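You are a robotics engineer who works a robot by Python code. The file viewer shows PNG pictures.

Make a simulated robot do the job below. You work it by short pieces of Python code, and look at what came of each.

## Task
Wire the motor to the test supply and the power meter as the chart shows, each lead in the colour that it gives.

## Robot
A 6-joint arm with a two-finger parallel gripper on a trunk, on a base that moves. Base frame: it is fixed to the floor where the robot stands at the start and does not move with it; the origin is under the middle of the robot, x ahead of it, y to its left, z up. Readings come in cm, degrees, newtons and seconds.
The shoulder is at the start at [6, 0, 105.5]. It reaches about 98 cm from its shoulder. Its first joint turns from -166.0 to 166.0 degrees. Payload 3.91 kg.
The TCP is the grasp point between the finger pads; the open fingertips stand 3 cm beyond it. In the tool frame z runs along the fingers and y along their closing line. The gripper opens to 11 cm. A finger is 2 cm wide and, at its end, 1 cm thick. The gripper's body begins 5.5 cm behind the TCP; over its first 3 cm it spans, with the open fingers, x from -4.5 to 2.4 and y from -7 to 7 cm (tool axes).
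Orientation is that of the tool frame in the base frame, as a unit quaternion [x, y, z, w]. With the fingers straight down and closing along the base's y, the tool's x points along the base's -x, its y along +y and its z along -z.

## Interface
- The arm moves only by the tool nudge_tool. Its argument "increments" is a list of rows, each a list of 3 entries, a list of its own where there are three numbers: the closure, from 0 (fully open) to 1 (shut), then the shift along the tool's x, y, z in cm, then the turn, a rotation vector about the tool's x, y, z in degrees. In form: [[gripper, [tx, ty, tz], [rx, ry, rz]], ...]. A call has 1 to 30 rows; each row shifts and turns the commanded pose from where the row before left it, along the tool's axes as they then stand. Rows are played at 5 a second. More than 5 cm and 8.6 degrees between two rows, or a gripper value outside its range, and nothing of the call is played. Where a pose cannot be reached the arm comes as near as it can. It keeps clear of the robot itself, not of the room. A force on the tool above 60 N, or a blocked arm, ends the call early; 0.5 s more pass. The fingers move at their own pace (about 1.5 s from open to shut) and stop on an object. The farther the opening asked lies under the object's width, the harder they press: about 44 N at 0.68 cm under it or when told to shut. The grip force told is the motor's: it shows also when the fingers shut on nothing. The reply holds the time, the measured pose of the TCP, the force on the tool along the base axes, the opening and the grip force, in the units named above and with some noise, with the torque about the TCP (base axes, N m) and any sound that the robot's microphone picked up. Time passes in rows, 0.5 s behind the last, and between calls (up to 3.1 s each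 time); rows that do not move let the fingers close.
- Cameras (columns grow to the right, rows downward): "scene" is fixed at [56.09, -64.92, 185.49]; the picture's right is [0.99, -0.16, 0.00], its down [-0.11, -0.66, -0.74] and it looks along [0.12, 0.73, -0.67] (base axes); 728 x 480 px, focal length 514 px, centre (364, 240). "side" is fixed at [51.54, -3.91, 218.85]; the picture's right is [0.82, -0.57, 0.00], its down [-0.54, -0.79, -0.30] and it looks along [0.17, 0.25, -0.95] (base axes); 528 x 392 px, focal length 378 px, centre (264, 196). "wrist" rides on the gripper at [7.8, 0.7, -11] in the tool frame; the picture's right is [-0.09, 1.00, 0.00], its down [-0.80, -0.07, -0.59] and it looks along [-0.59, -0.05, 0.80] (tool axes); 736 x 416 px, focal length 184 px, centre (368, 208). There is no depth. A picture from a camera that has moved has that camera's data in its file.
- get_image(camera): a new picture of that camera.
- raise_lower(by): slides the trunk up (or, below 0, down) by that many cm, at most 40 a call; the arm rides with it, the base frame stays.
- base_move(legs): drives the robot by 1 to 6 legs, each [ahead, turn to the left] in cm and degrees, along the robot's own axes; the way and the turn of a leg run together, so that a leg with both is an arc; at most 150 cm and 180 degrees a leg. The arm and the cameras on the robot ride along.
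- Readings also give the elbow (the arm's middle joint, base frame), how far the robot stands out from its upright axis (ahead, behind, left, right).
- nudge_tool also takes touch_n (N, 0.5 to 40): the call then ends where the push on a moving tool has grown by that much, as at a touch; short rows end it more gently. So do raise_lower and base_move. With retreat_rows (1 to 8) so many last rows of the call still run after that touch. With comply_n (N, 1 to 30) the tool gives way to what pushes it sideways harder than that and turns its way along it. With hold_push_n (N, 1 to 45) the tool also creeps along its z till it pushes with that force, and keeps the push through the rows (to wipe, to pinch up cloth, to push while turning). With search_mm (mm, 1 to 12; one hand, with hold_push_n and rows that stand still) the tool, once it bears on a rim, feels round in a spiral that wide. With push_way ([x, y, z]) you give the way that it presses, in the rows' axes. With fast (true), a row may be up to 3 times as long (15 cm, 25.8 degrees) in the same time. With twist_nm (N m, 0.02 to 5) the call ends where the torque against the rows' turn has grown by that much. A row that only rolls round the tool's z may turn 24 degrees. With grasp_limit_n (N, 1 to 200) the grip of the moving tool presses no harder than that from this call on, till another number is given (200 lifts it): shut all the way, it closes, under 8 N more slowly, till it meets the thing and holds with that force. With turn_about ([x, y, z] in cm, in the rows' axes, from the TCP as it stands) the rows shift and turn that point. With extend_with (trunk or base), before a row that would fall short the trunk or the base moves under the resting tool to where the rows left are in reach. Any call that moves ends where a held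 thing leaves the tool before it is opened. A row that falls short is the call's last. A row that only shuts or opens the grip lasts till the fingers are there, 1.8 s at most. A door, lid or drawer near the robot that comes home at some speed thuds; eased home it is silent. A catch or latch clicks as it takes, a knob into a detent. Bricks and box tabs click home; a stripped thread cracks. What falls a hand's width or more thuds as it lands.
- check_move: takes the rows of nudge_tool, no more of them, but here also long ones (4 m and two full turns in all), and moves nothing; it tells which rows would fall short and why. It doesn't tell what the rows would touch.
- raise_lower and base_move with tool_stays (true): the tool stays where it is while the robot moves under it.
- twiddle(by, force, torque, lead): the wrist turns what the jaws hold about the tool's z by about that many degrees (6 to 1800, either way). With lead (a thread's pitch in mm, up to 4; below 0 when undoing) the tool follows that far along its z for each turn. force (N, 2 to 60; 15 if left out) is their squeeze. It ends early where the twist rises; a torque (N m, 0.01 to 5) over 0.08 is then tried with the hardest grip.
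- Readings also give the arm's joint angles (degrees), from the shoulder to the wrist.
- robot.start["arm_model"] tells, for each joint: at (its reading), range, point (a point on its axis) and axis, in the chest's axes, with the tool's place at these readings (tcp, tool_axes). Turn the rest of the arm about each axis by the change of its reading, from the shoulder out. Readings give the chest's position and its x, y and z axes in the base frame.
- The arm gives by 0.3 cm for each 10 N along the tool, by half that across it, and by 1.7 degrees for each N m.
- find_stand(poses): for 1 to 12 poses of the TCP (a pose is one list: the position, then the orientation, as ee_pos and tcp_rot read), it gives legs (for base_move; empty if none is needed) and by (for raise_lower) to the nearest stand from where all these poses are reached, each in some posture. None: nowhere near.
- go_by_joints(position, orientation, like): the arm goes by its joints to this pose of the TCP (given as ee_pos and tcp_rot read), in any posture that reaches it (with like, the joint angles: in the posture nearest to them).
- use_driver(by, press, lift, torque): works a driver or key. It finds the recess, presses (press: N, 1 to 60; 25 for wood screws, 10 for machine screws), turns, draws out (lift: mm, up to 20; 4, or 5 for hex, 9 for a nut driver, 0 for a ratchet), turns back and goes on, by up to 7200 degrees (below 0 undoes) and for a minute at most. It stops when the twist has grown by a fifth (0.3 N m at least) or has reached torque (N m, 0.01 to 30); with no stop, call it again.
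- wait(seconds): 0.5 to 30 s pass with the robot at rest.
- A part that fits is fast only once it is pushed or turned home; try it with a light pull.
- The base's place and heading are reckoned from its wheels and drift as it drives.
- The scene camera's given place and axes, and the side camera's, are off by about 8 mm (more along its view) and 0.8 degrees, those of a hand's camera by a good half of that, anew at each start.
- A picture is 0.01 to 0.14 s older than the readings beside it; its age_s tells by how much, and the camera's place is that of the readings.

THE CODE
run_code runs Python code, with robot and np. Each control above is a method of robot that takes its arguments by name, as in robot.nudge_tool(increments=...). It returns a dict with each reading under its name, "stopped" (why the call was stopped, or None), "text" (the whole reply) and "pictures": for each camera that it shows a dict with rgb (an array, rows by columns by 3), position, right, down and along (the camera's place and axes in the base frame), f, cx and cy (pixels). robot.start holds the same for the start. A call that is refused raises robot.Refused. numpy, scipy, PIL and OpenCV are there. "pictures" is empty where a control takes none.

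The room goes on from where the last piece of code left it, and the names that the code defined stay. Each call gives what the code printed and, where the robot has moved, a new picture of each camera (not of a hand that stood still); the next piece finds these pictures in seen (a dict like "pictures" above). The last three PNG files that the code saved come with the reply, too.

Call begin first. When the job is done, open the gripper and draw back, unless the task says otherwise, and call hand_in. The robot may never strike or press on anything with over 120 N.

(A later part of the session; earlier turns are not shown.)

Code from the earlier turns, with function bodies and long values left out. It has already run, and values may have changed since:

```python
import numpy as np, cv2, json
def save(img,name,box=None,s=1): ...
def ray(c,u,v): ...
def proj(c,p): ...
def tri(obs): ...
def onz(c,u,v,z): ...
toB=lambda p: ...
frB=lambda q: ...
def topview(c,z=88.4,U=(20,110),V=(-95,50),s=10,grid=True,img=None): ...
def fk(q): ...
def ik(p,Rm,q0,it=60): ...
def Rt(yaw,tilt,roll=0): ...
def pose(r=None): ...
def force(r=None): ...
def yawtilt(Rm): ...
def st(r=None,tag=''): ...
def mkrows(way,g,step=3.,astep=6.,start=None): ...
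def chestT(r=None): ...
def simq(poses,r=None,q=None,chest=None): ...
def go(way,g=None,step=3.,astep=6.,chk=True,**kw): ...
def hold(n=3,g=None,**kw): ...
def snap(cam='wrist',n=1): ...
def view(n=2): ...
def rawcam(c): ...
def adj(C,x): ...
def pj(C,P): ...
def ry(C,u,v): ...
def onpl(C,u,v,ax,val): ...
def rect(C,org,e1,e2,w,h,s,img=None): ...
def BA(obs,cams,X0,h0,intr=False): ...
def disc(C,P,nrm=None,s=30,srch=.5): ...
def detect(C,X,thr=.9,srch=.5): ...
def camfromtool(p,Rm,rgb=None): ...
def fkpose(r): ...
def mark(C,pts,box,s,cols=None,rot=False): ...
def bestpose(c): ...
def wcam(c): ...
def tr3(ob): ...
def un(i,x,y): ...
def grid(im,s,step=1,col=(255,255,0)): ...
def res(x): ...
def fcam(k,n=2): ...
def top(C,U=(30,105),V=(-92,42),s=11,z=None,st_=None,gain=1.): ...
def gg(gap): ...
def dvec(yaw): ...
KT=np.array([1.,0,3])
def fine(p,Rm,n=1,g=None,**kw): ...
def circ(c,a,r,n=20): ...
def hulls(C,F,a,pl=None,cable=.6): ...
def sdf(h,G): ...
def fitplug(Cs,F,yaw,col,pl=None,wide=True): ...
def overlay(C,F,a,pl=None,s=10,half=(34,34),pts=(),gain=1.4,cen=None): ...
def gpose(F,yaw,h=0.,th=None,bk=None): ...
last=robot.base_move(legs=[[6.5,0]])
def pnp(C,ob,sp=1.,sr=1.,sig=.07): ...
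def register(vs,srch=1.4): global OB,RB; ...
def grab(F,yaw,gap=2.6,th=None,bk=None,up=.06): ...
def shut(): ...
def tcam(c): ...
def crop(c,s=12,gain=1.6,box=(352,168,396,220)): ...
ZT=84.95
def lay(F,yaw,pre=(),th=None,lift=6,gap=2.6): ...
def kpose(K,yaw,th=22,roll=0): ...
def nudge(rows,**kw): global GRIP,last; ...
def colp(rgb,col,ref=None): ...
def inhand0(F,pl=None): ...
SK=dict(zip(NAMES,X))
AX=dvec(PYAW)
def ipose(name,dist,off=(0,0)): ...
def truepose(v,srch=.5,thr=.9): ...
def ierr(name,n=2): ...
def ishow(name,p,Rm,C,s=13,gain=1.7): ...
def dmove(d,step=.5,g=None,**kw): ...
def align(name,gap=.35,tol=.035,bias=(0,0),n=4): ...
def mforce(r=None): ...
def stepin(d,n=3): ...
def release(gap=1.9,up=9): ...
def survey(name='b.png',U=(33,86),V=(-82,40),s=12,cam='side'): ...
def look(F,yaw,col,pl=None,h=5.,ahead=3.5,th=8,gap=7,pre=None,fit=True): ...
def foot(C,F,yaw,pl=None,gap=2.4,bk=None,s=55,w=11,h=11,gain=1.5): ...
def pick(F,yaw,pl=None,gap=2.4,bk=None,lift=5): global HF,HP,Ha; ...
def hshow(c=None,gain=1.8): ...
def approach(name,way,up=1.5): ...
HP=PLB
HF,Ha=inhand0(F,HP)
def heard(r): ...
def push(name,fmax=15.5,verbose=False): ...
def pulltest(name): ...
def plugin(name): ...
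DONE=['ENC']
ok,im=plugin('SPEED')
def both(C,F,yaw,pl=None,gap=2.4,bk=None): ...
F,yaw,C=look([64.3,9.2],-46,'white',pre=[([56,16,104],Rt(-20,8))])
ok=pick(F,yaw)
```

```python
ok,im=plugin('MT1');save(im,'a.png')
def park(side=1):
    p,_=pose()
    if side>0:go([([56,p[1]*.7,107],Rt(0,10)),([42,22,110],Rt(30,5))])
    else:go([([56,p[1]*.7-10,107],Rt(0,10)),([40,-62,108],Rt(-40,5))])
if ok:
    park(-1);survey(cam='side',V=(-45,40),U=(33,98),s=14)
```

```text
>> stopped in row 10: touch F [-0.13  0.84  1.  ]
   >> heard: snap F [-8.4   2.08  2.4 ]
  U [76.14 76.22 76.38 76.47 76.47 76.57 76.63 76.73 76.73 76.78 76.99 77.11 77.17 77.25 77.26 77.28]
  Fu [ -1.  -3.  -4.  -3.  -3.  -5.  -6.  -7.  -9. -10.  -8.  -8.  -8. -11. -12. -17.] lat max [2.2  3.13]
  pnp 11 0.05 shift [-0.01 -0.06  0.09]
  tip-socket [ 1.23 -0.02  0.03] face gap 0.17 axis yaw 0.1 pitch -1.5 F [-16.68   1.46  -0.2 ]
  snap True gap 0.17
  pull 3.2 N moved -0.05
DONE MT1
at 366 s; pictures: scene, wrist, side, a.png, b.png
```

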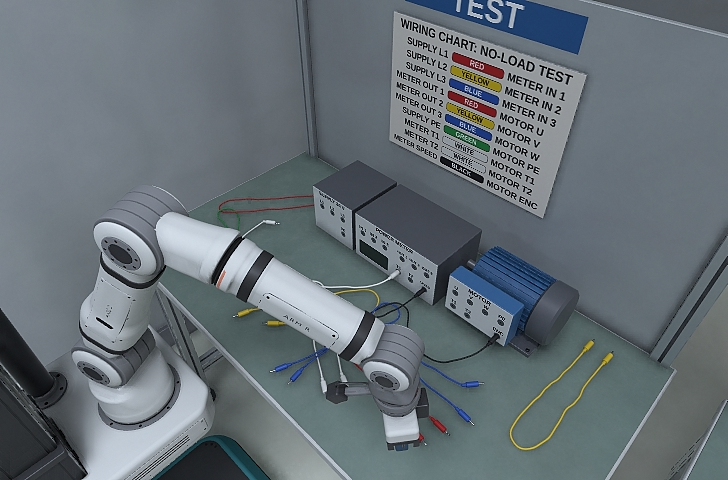

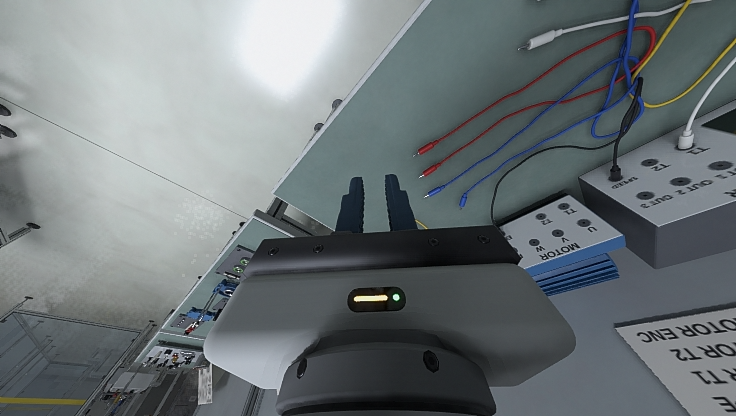

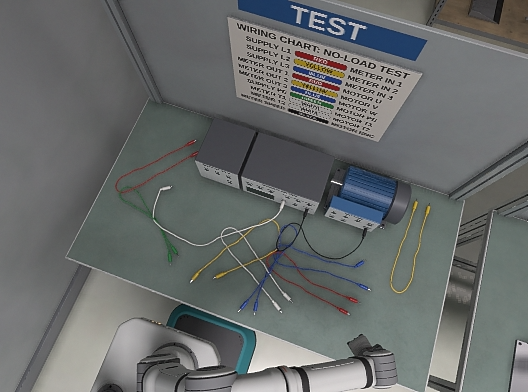

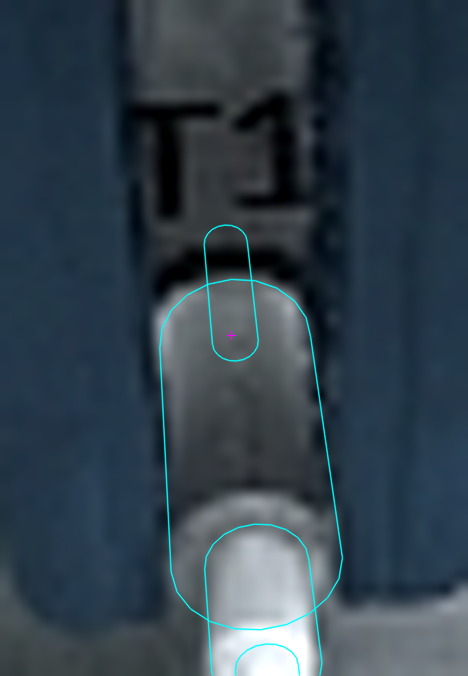

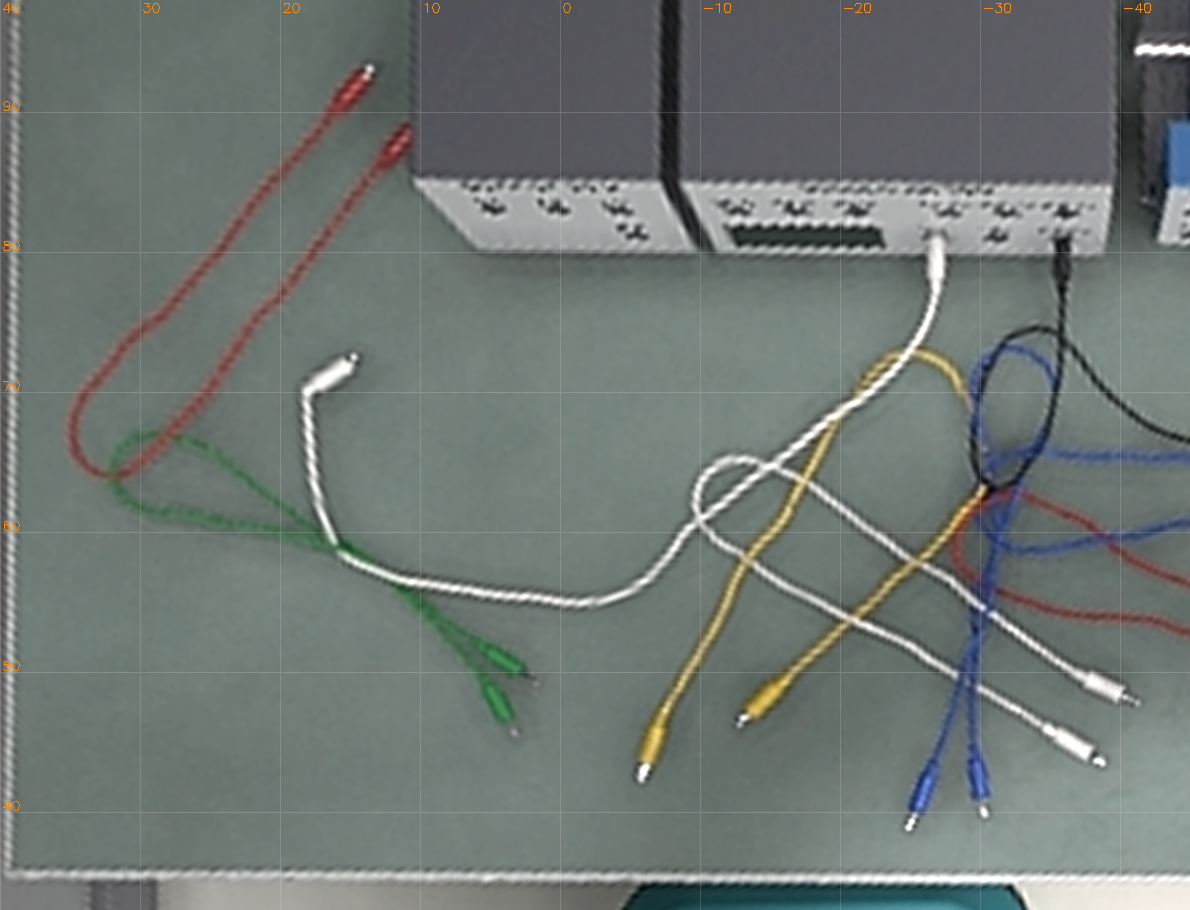

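```python
F,yaw,C=look([72,15.3],-58,'white',ahead=1.,pre=[([55,-20,108],Rt(-20,8)),([62,14,104],Rt(-45,8))]);st()
save(both(C,F,yaw),'a.png');save(top(C,(44,76),(-6,30),25,gain=1.4),'b.png')
```

```text
plug [71.85 14.93 85.5 ] -55.9 0.269
 p [72.82 13.97 93.33] ytr [-57.92   7.83  -0.02] F [-0.38  0.16  0.1 ] gap 6.99 0.1 q [-26  43   0  82 -10  54  90]
at 375 s; pictures: scene, wrist, side, a.png, b.png
```

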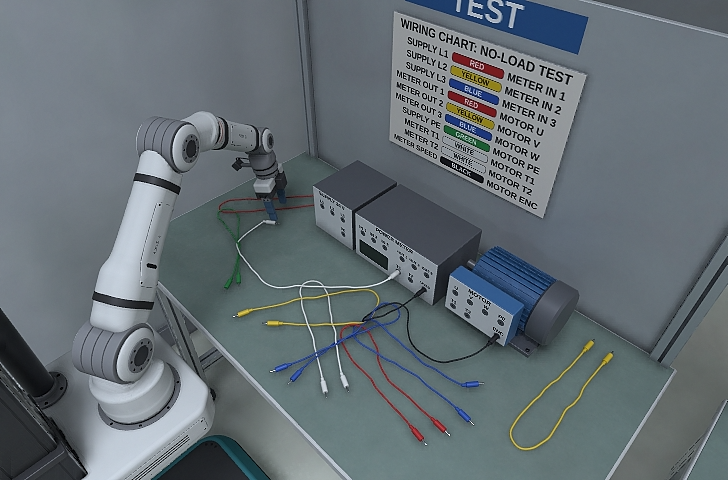

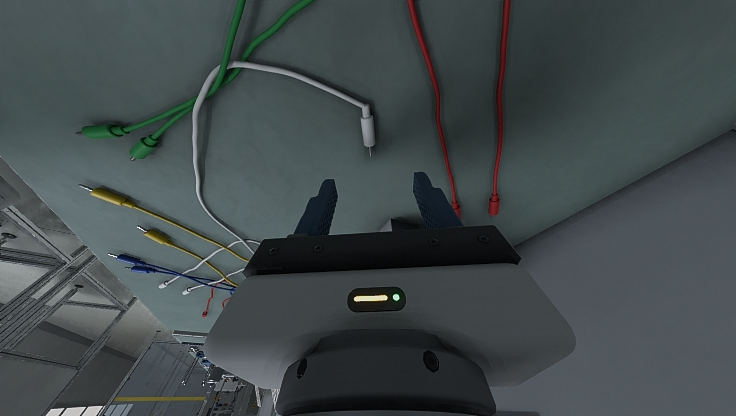

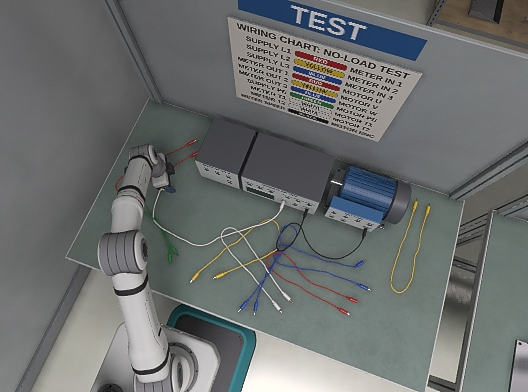

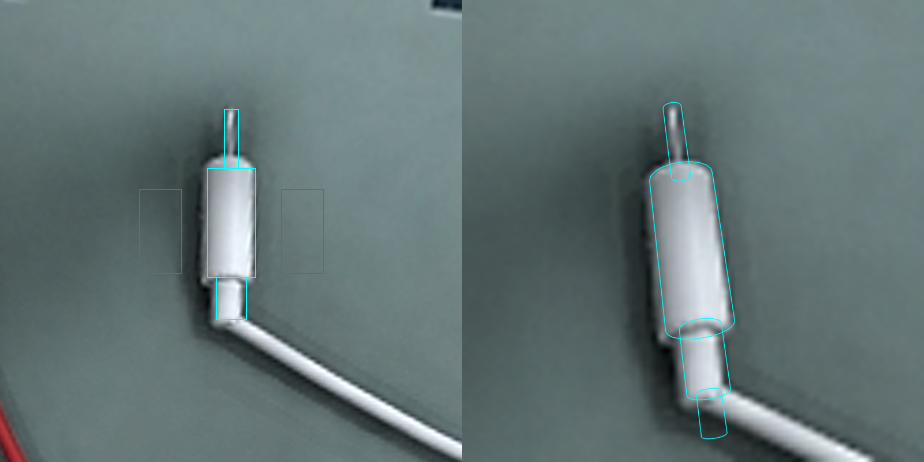

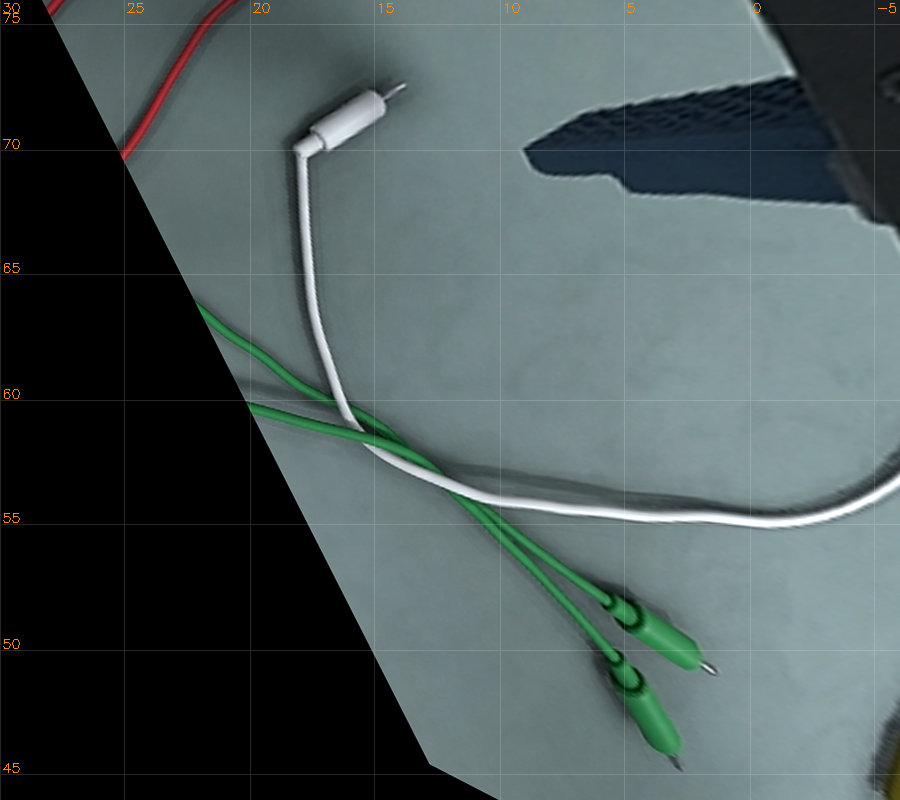

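```python
ok=pick(F,yaw)
if ok:
    im0=hshow()
    go([([66,12,100],Rt(-50,22)),([60,0,104],Rt(-50,22)),([62,-18,103],Rt(-35,22))],step=1.5,astep=5);st()
    ims=[top(fcam('side'),(38,86),(-45,40),12,gain=1.25)]
    go([([65,-34,101],Rt(-15,22))],step=1.5,astep=5);st()
    ims+=[top(fcam('side'),(38,86),(-45,40),12,gain=1.25)]
    save(np.vstack(ims),'b.png')
```

```text
>> stopped in row 12: touch F [-0.05 -0.58  1.5 ]
corner z 84.97 along -2.41 side 0.09
 p [70.61 17.18 88.04] ytr [-56.04  21.68  -0.21] F [ 0.4 -0.3  0.6] gap 1.03 44.0 q [-34  48   0  85 -28  52 110]  
 p [ 61.97 -17.95 102.75] ytr [-35.03  22.48  -0.02] F [-0.16  0.12 -0.3 ] gap 1.03 44.0 q [  3  10   0 123 -24  30  52]  
 p [ 65.01 -33.96 101.27] ytr [-14.81  21.72   0.1 ] F [-0.02  0.14 -0.9 ] gap 1.03 44.5 q [ 26  19   0 113   9  27 -18]
at 394 s; pictures: scene, wrist, side, b.png
```

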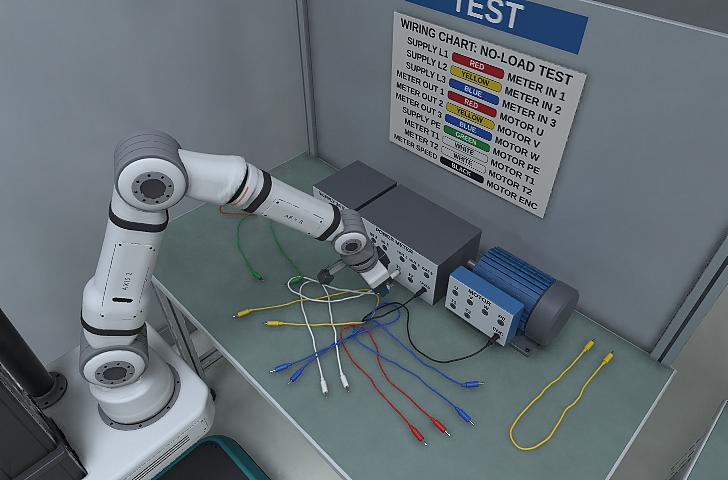

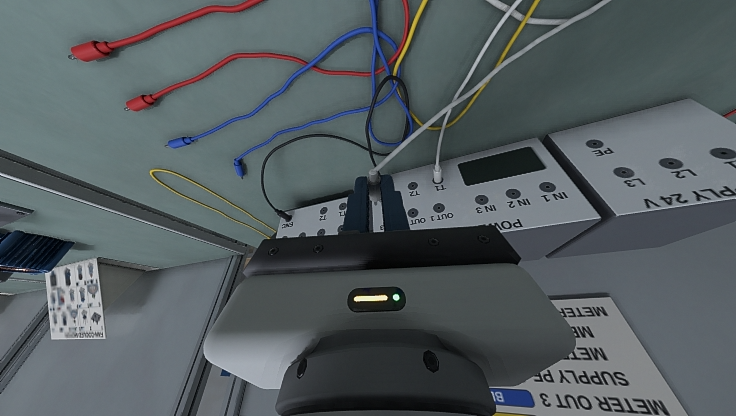

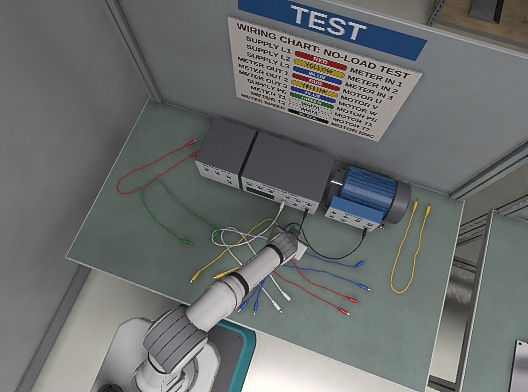

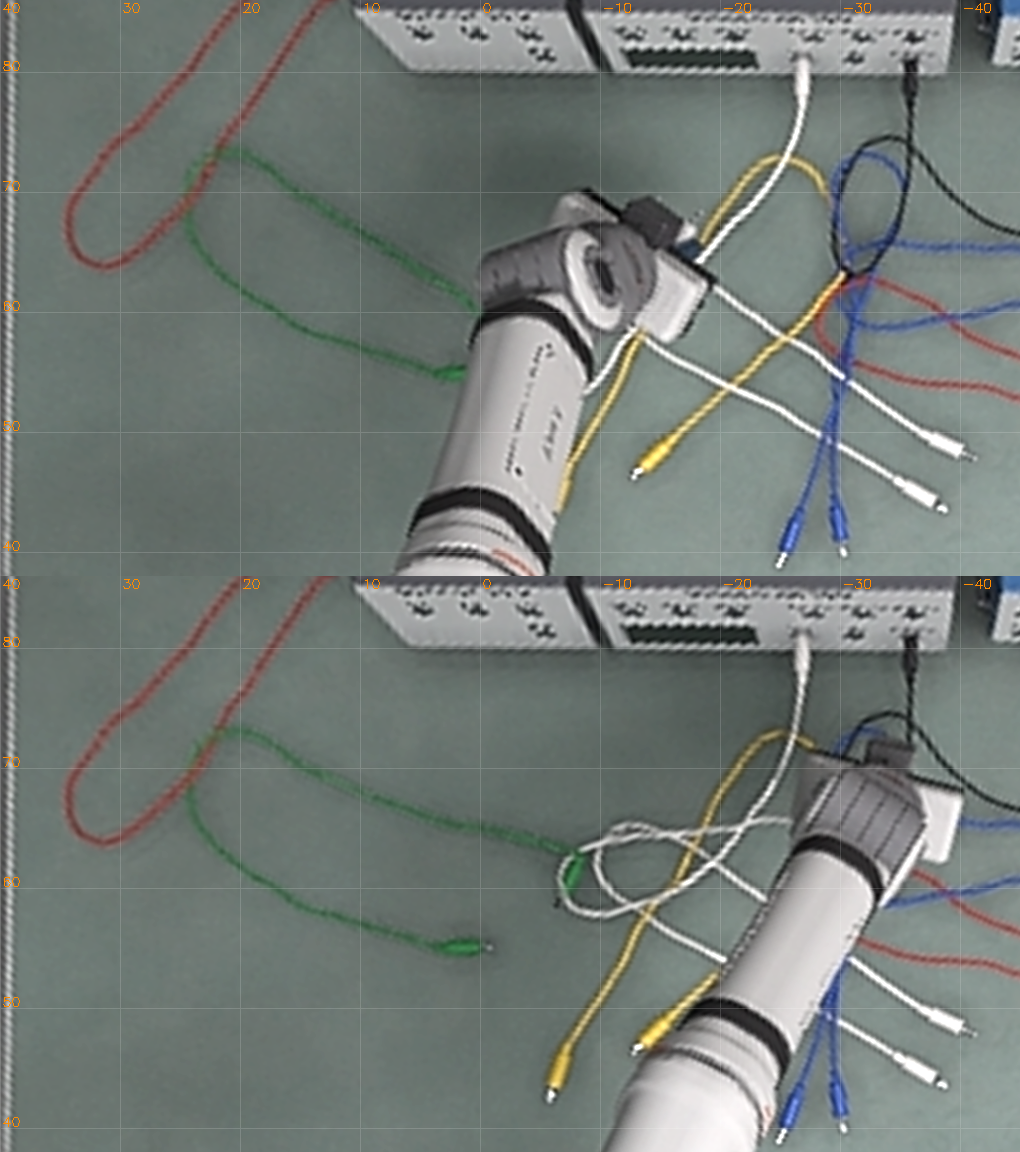

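```python
save(np.hstack([top(fcam('scene',4),(52,72),(-22,2),30,gain=1.4),top(fcam('side',4),(52,72),(-22,2),30,gain=1.4)]),'a.png')
```

```text
at 394 s; pictures: a.png
```

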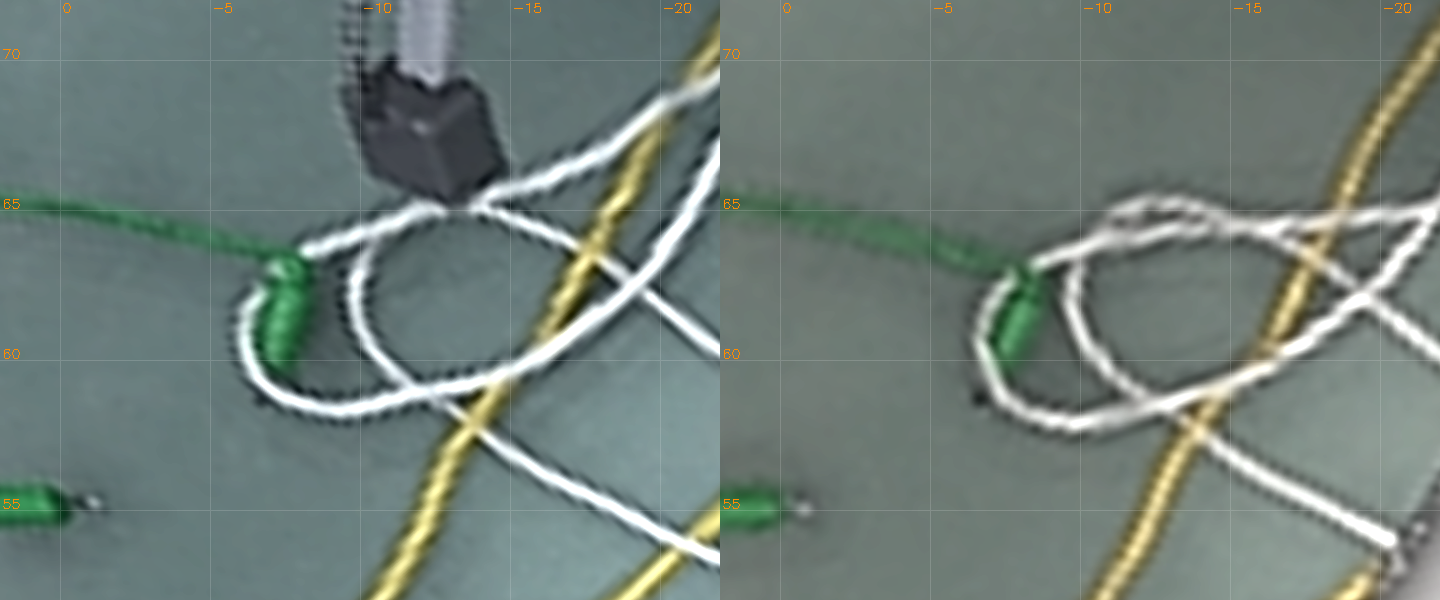

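```python
im1=approach('T1',[([68,-44,99],Rt(0,22))]);st()
save(np.hstack([im0,im1]),'a.png');save(top(fcam('scene'),(45,80),(-45,35),14,gain=1.4),'b.png')
```

```text
pnp 4 0.02 shift [ 0.07 -0.03  0.07]
  tip-socket [-1.14  0.11 -0.08] face gap 2.54 axis yaw -0.3 pitch -0.6 F [ 0.46  0.28 -0.2 ]
  pnp 6 0.03 shift [ 0.01 -0.05  0.03]
  tip-socket [-0.35 -0.   -0.08] face gap 1.75 axis yaw -0.3 pitch -0.6 F [-0.14 -0.02 -1.  ]
  pnp 6 0.04 shift [-0.   -0.05  0.08]
  tip-socket [-0.34 -0.   -0.01] face gap 1.74 axis yaw -0.3 pitch -0.6 F [0.  0.  0.6]
 p [ 75.63 -44.7   92.68] ytr [-0.49 21.11  0.09] F [0.  0.  0.6] gap 1.03 43.8 q [ 33  44   0  84  19  35 -45]
at 401 s; pictures: scene, wrist, side, a.png, b.png
```

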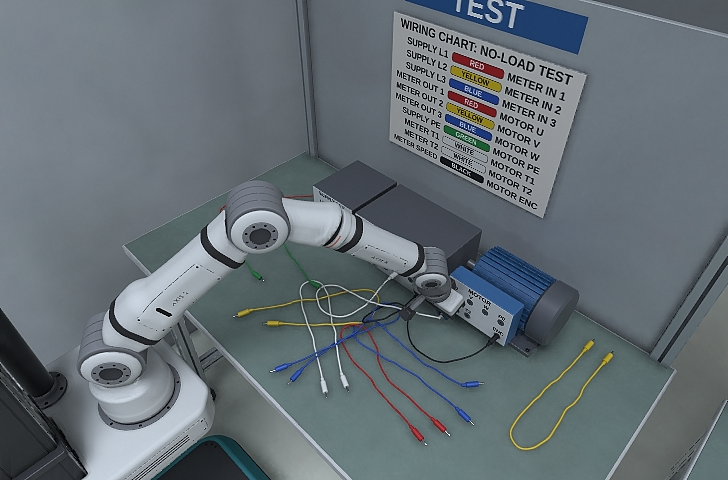

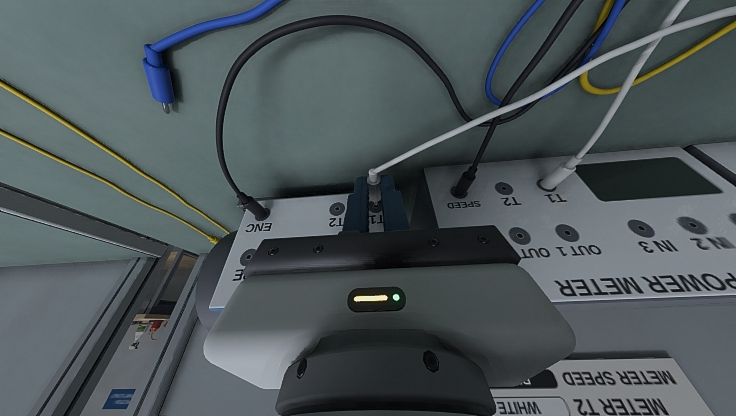

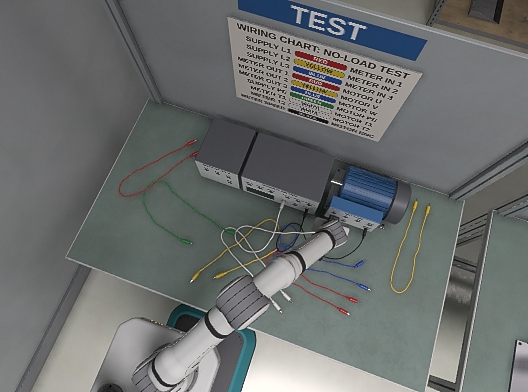

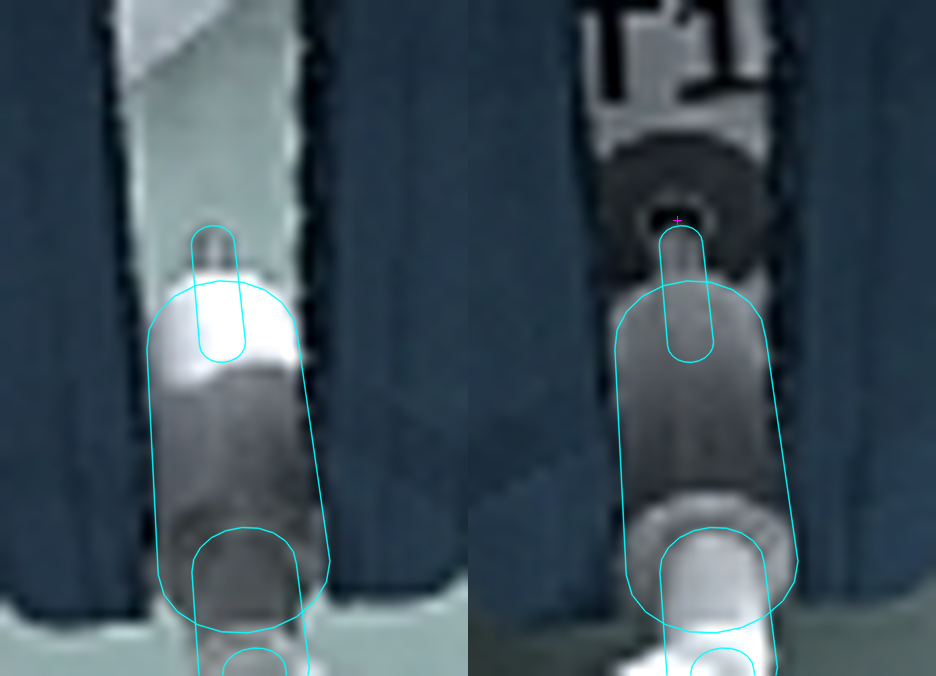

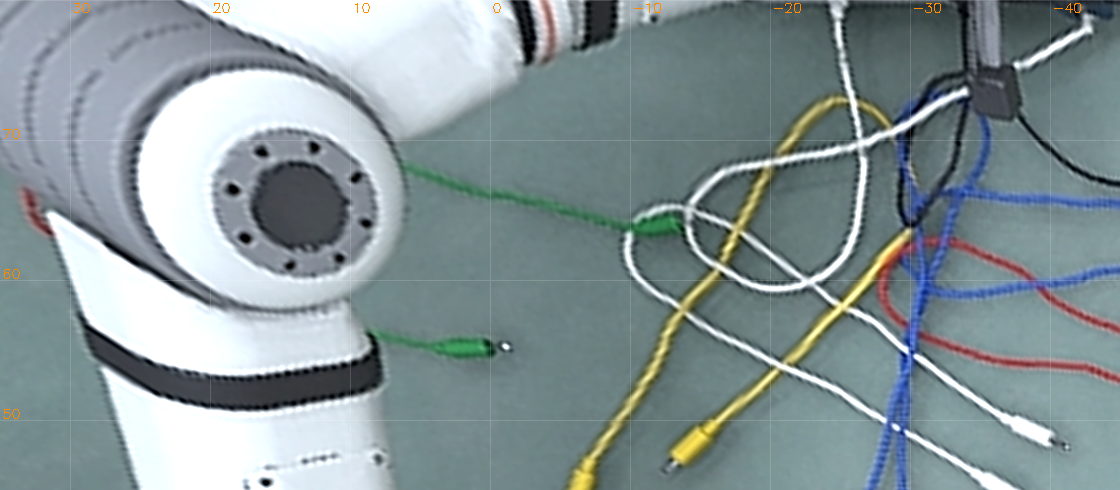

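```python
ok,im=plugin('T1')
if ok:
    F,yaw,C=look([55.2,-.2],-90,'green',pre=[([60,-35,106],Rt(-20,10)),([55,-8,104],Rt(-75,8))]);st()
    save(both(C,F,yaw),'a.png');save(top(C,(46,80),(-24,30),20,gain=1.4),'b.png')
```

```text
>> stopped in row 13: touch F [-0.42  0.44  0.9 ]
   >> heard: snap F [-7.71 -1.04 -0.7 ]
  U [76.25 76.42 76.51 76.61 76.66 76.72 76.77 76.92 77.   77.13 77.21 77.21 77.23]
  Fu [ -2.  -3.  -2.  -4.  -5.  -8. -10. -11.  -8.  -8. -10. -12. -16.] lat max [2.89 1.54]
  pnp 6 0.04 shift [0.06 0.05 0.02]
  tip-socket [ 1.28 -0.02 -0.03] face gap 0.12 axis yaw -0.3 pitch -1.5 F [-16.89  -1.37  -1.6 ]
  snap True gap 0.12
  pull 4.7 N moved -0.05
DONE T1
plug [55.1  -0.09 85.5 ] -89.5 0.186
 p [54.81 -4.23 93.18] ytr [-90.03   7.9    0.4 ] F [-0.7  -0.11 -0.3 ] gap 7.01 0.0 q [-14  19   0 127 -13  36 116]
at 434 s; pictures: scene, wrist, side, a.png, b.png
```

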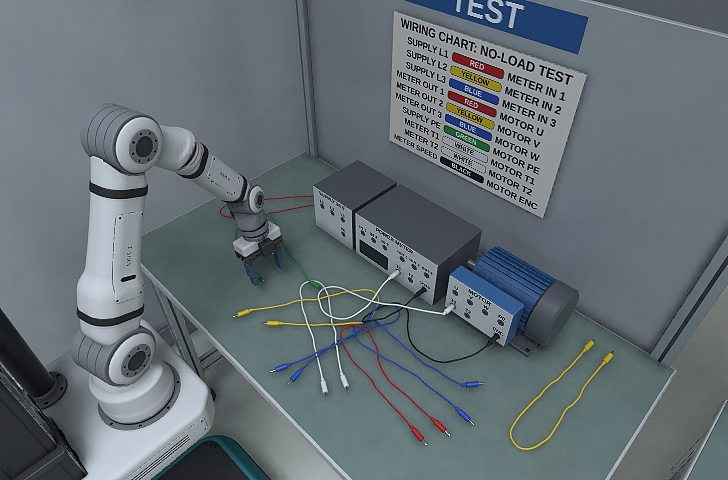

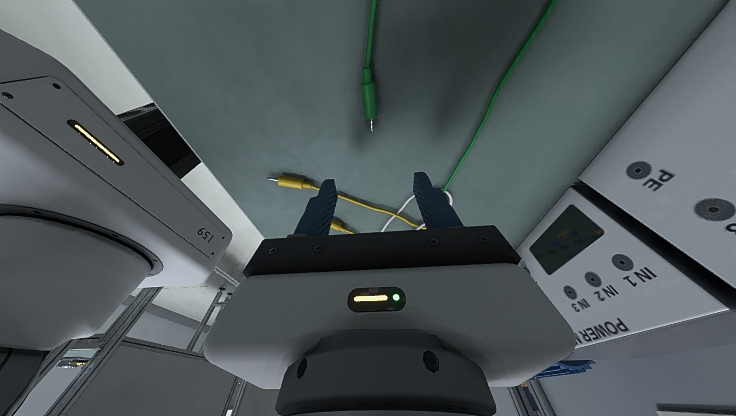

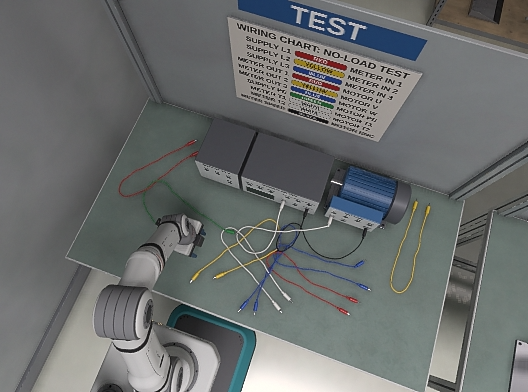

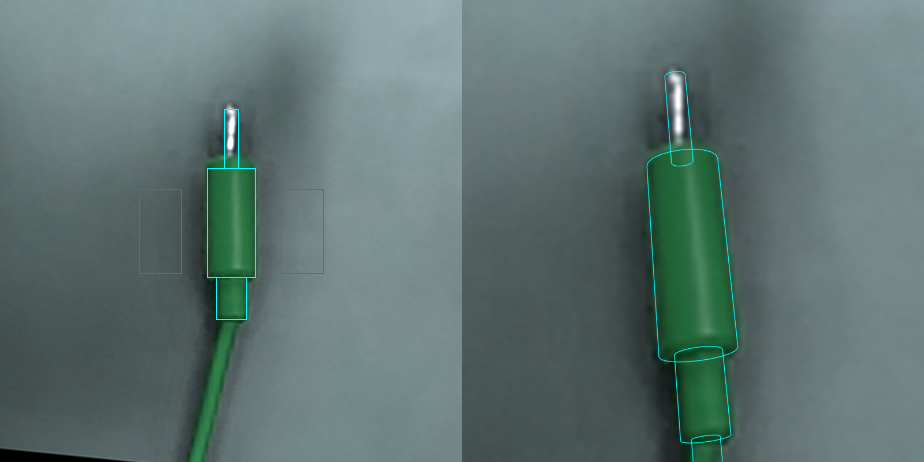

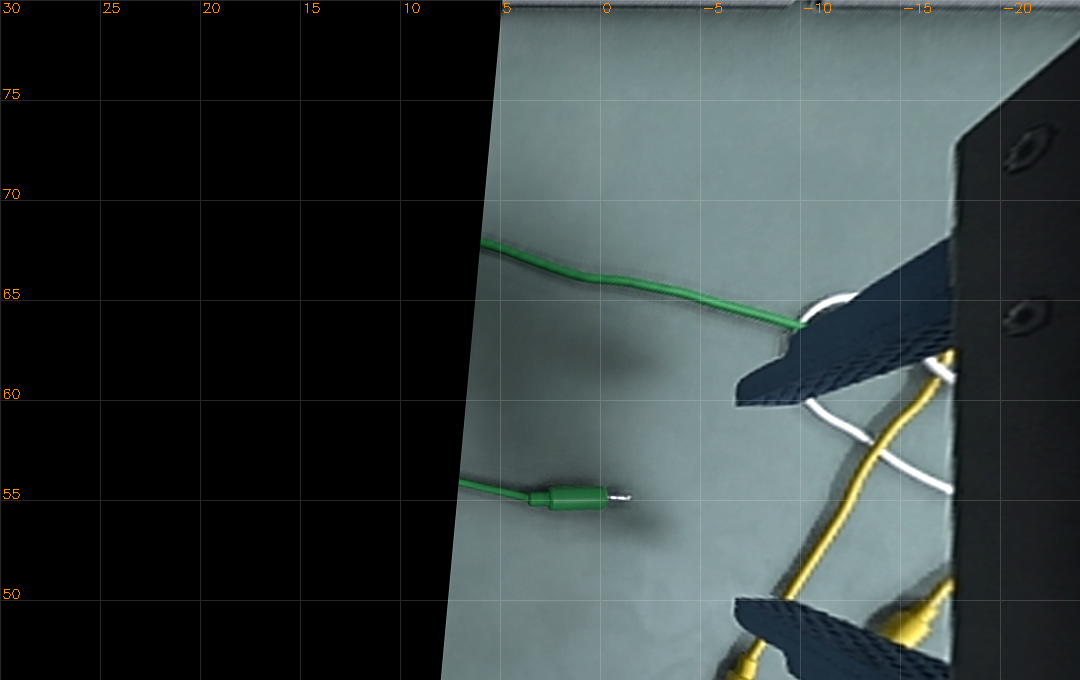

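```python
def pinch(K,yaw,th=8,gap=2.0,pre=()):
    go(list(pre)+[kpose([K[0],K[1],ZT+4],yaw,th)],gg(gap),step=2);hold(2)
    go([kpose([K[0],K[1],ZT+1.4],yaw,th)],step=1);hold(1)
    go([kpose([K[0],K[1],ZT-.6],yaw,th)],step=.15,touch_n=2.5);hold(1)
    p,Rm=pose();print('corner',p+Rm@KT)
    hold(1,gg(.1));hold(3);print('gap',last['finger_gap'],last['gripper_force'])
    return .15<last['finger_gap']<.45 and last['gripper_force']>10
def unpinch(gap=2.0,up=6):
    hold(2,gg(gap));hold(2);dmove([0,0,up],step=1.5)
ok=pinch([65.7,-2],-105)
if ok:
    go([kpose([65.7,-1,ZT+1.5],-105,8),kpose([67.5,7.5,ZT+1.5],-95,8),kpose([67.5,8,ZT+.4],-95,8)],step=1,touch_n=8);unpinch()
    go([kpose([64,2,ZT+12],-70,10)],gg(9));robot.wait(seconds=2)
    v=view();C=wcam(v);save(top(C,(46,82),(-18,32),20,gain=1.4),'b.png')
```

```text
>> stopped in row 10: touch F [0.18 0.24 1.2 ]
corner [65.76 -2.03 85.01]
gap 0.23 44.1
at 453 s; pictures: scene, wrist, side, b.png
```

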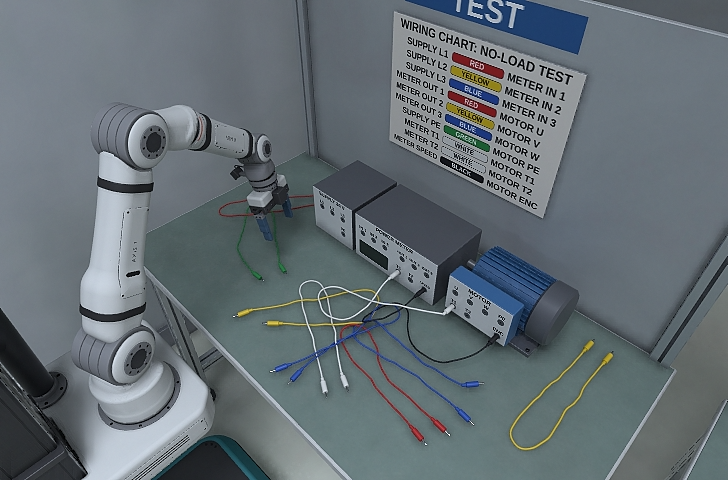

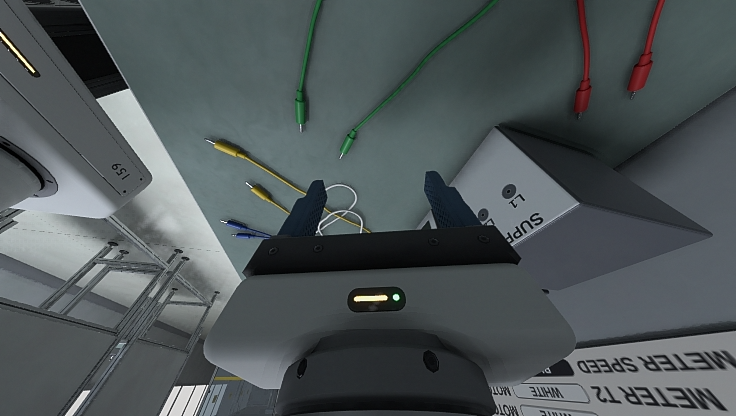

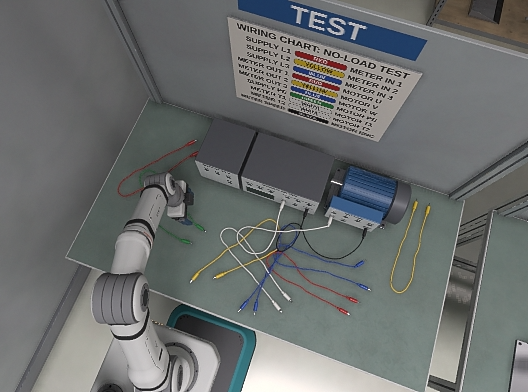

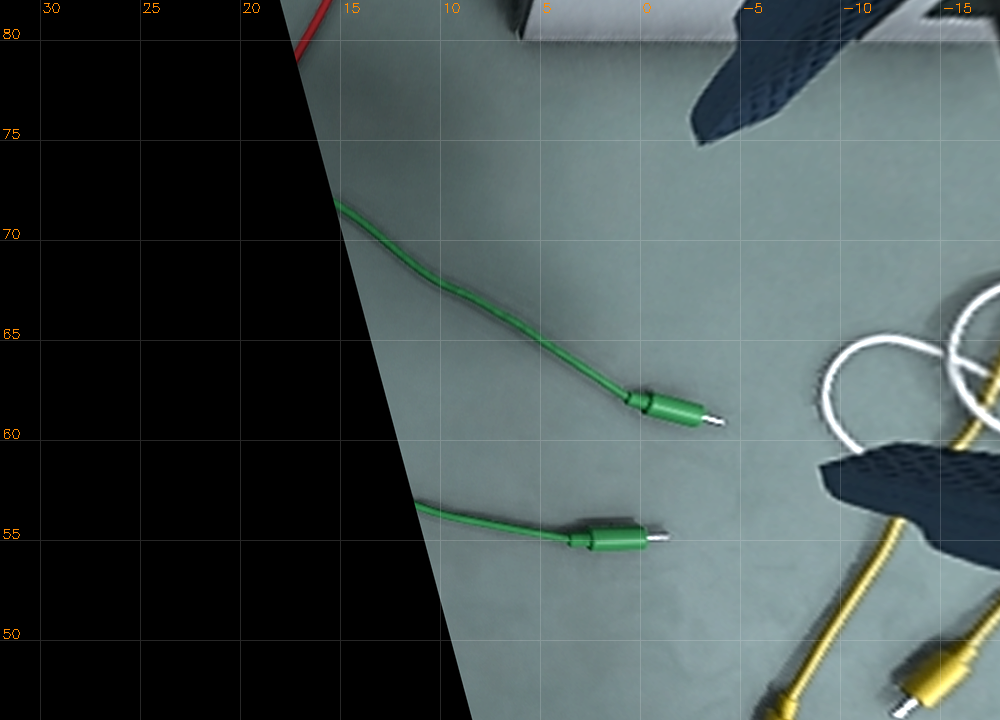

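```python
def job(F,yaw,name,way,gap=2.4,bk=None,up=1.5):
    if not pick(F,yaw,gap=gap,bk=bk):return False
    im0=hshow();im1=approach(name,way,up)
    save(np.hstack([im0,im1]),'a.png',None,.7)
    e,_,_,_=ierr(name)
    if np.hypot(e[1],e[2])>.08 or not .9<last['finger_gap']<1.2:print('not aligned');return False
    ok,im2=plugin(name)
    save(np.hstack([im0,im1,im2]),'a.png',None,.7)
    return ok
F,yaw,C=look([61.2,-2.9],-105,'green');save(both(C,F,yaw),'c.png',None,.7)
ok=job(F,yaw,'SPE',[([64,-3,97],Rt(-60,22)),([68,-5,97],Rt(0,22))])
if ok:
    go([kpose([68,8,99],-20,15),kpose([77,19,94],-35,15)],gg(9));v=view();C=wcam(v);save(top(C,(56,98),(-2,38),20,gain=1.4),'b.png')
```

```text
plug [61.19 -2.87 85.5 ] -105.4 0.156
   >> stopped in row 14: touch F [0.24 0.32 0.8 ]
corner z 84.96 along -2.11 side -0.18
 p [61.66 -0.56 88.12] ytr [-105.37   22.64    0.04] F [0.02 0.36 1.3 ] gap 1.04 44.2 q [-20  37   0 107 -23  52 144]  
  pnp 5 0.03 shift [ 0.13  0.05 -0.02]
  tip-socket [-1.09 -0.1  -0.13] face gap 2.49 axis yaw 0.1 pitch -0.1 F [ 0.2 -0.4 -0.7]
  pnp 5 0.02 shift [-0.02 -0.02  0.04]
  tip-socket [-0.3  -0.09  0.01] face gap 1.70 axis yaw 0.1 pitch -0.1 F [-0.68  0.25 -0.7 ]
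  pnp 5 0.02 shift [ 0.04  0.   -0.01]
  tip-socket [-0.37  0.06  0.01] face gap 1.77 axis yaw 0.1 pitch -0.1 F [-0.16  0.12 -0.7 ]
  pnp 5 0.02 shift [-0.01 -0.04 -0.07]
  tip-socket [-0.28 -0.01 -0.02] face gap 1.68 axis yaw 0.1 pitch -0.1 F [-0.33  0.74 -0.1 ]
  pnp 5 0.02 shift [-0.01 -0.04 -0.07]
  tip-socket [-0.28 -0.01 -0.02] face gap 1.68 axis yaw 0.1 pitch -0.1 F [ 1.38  0.35 -0.1 ]
   >> stopped in row 7: touch F [0.57 1.45 1.2 ]
   >> heard: snap F [-7.42 -0.13  2.6 ]
  U [76.47 76.39 76.46 76.71 76.86 76.93 76.93 76.95 77.15 77.21 77.11 77.44 77.48 77.49 77.51 77.52]
  Fu [ -2.  -3.  -3.  -3.  -3.  -4.  -4.  -6.  -8. -10. -10.  -8.  -8. -11. -14. -17.] lat max [1.79 2.98]
  pnp 5 0.01 shift [ 0.12 -0.03 -0.02]
  tip-socket [ 1.22 -0.06 -0.02] face gap 0.18 axis yaw -0.1 pitch -1.0 F [-17.49   0.69   2.2 ]
  snap True gap 0.18
  pull 2.9 N moved -0.06
DONE SPE
at 509 s; pictures: scene, wrist, side, c.png, a.png, b.png
```

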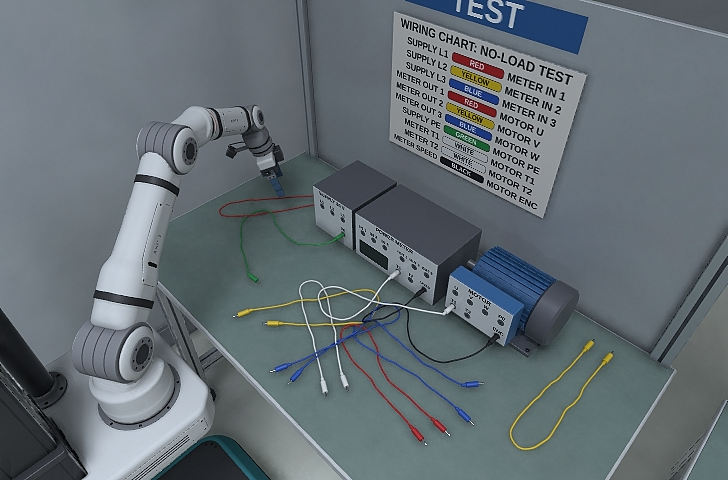

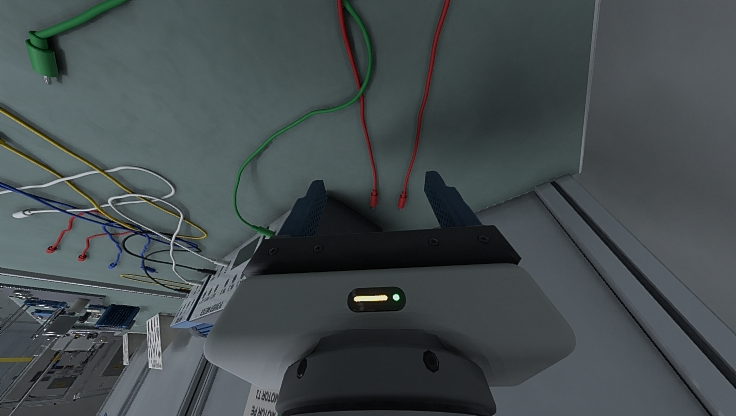

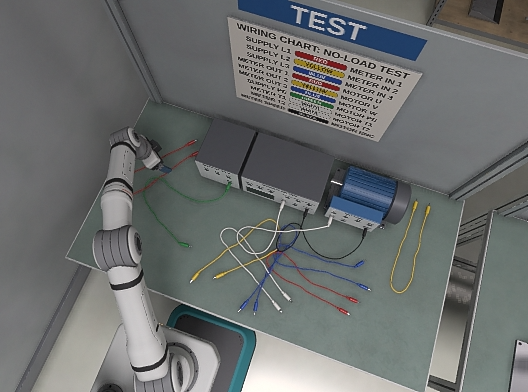

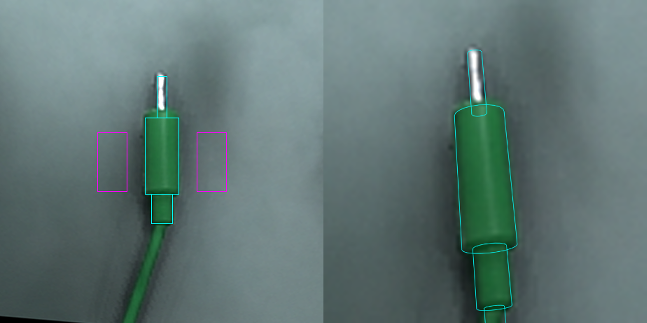

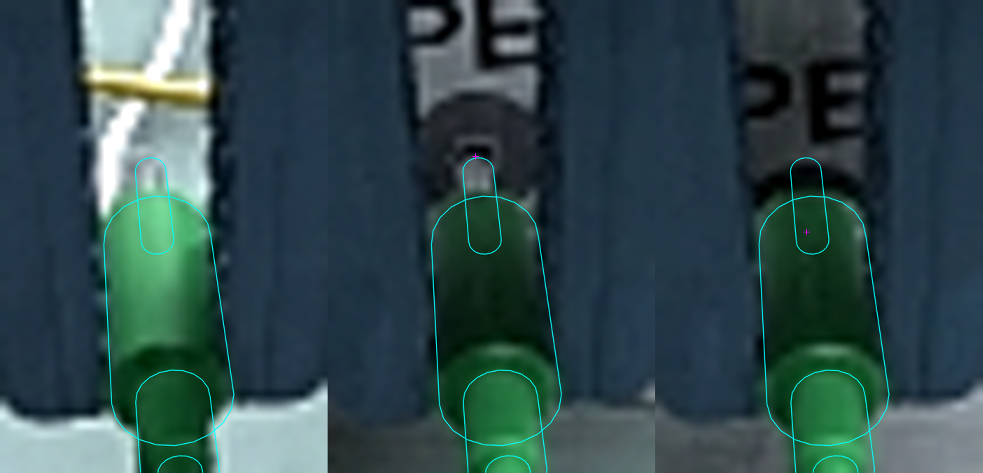

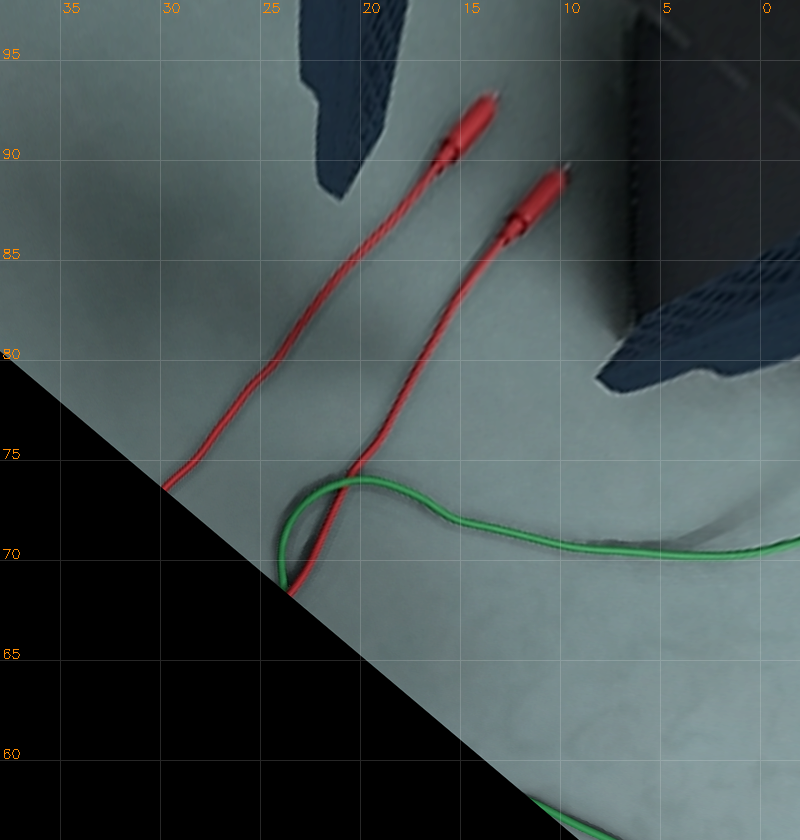

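```python
F,yaw,e=fitplug(C,[92.3,13.8],-39,'red');print(F,yaw,e)
print(simq([gpose(F,yaw,4),gpose(F,yaw,0)]))
F,yaw,C=look(F,yaw,'red',h=5,ahead=-3.5,th=20,gap=5);st()
save(both(C,F,yaw),'c.png')
```

```text
[92.35 13.84 85.5 ] -41.189393454370006 0.1214516464318303
(array([[-24.18,  73.01,   0.  ,  26.49, -21.1 ,  72.47,  71.39],
       [-24.18,  75.04,   0.  ,  28.5 , -21.61,  68.72,  72.94]]), [])
plug [92.38 13.77 85.5 ] -41.2 0.076
 p [89.37 16.4  93.29] ytr [-41.17  20.16   0.17] F [ 0.08 -0.06 -0.1 ] gap 5.03 0.1 q [-25  70   0  30 -19  72  72]
at 512 s; pictures: scene, wrist, side, c.png
```

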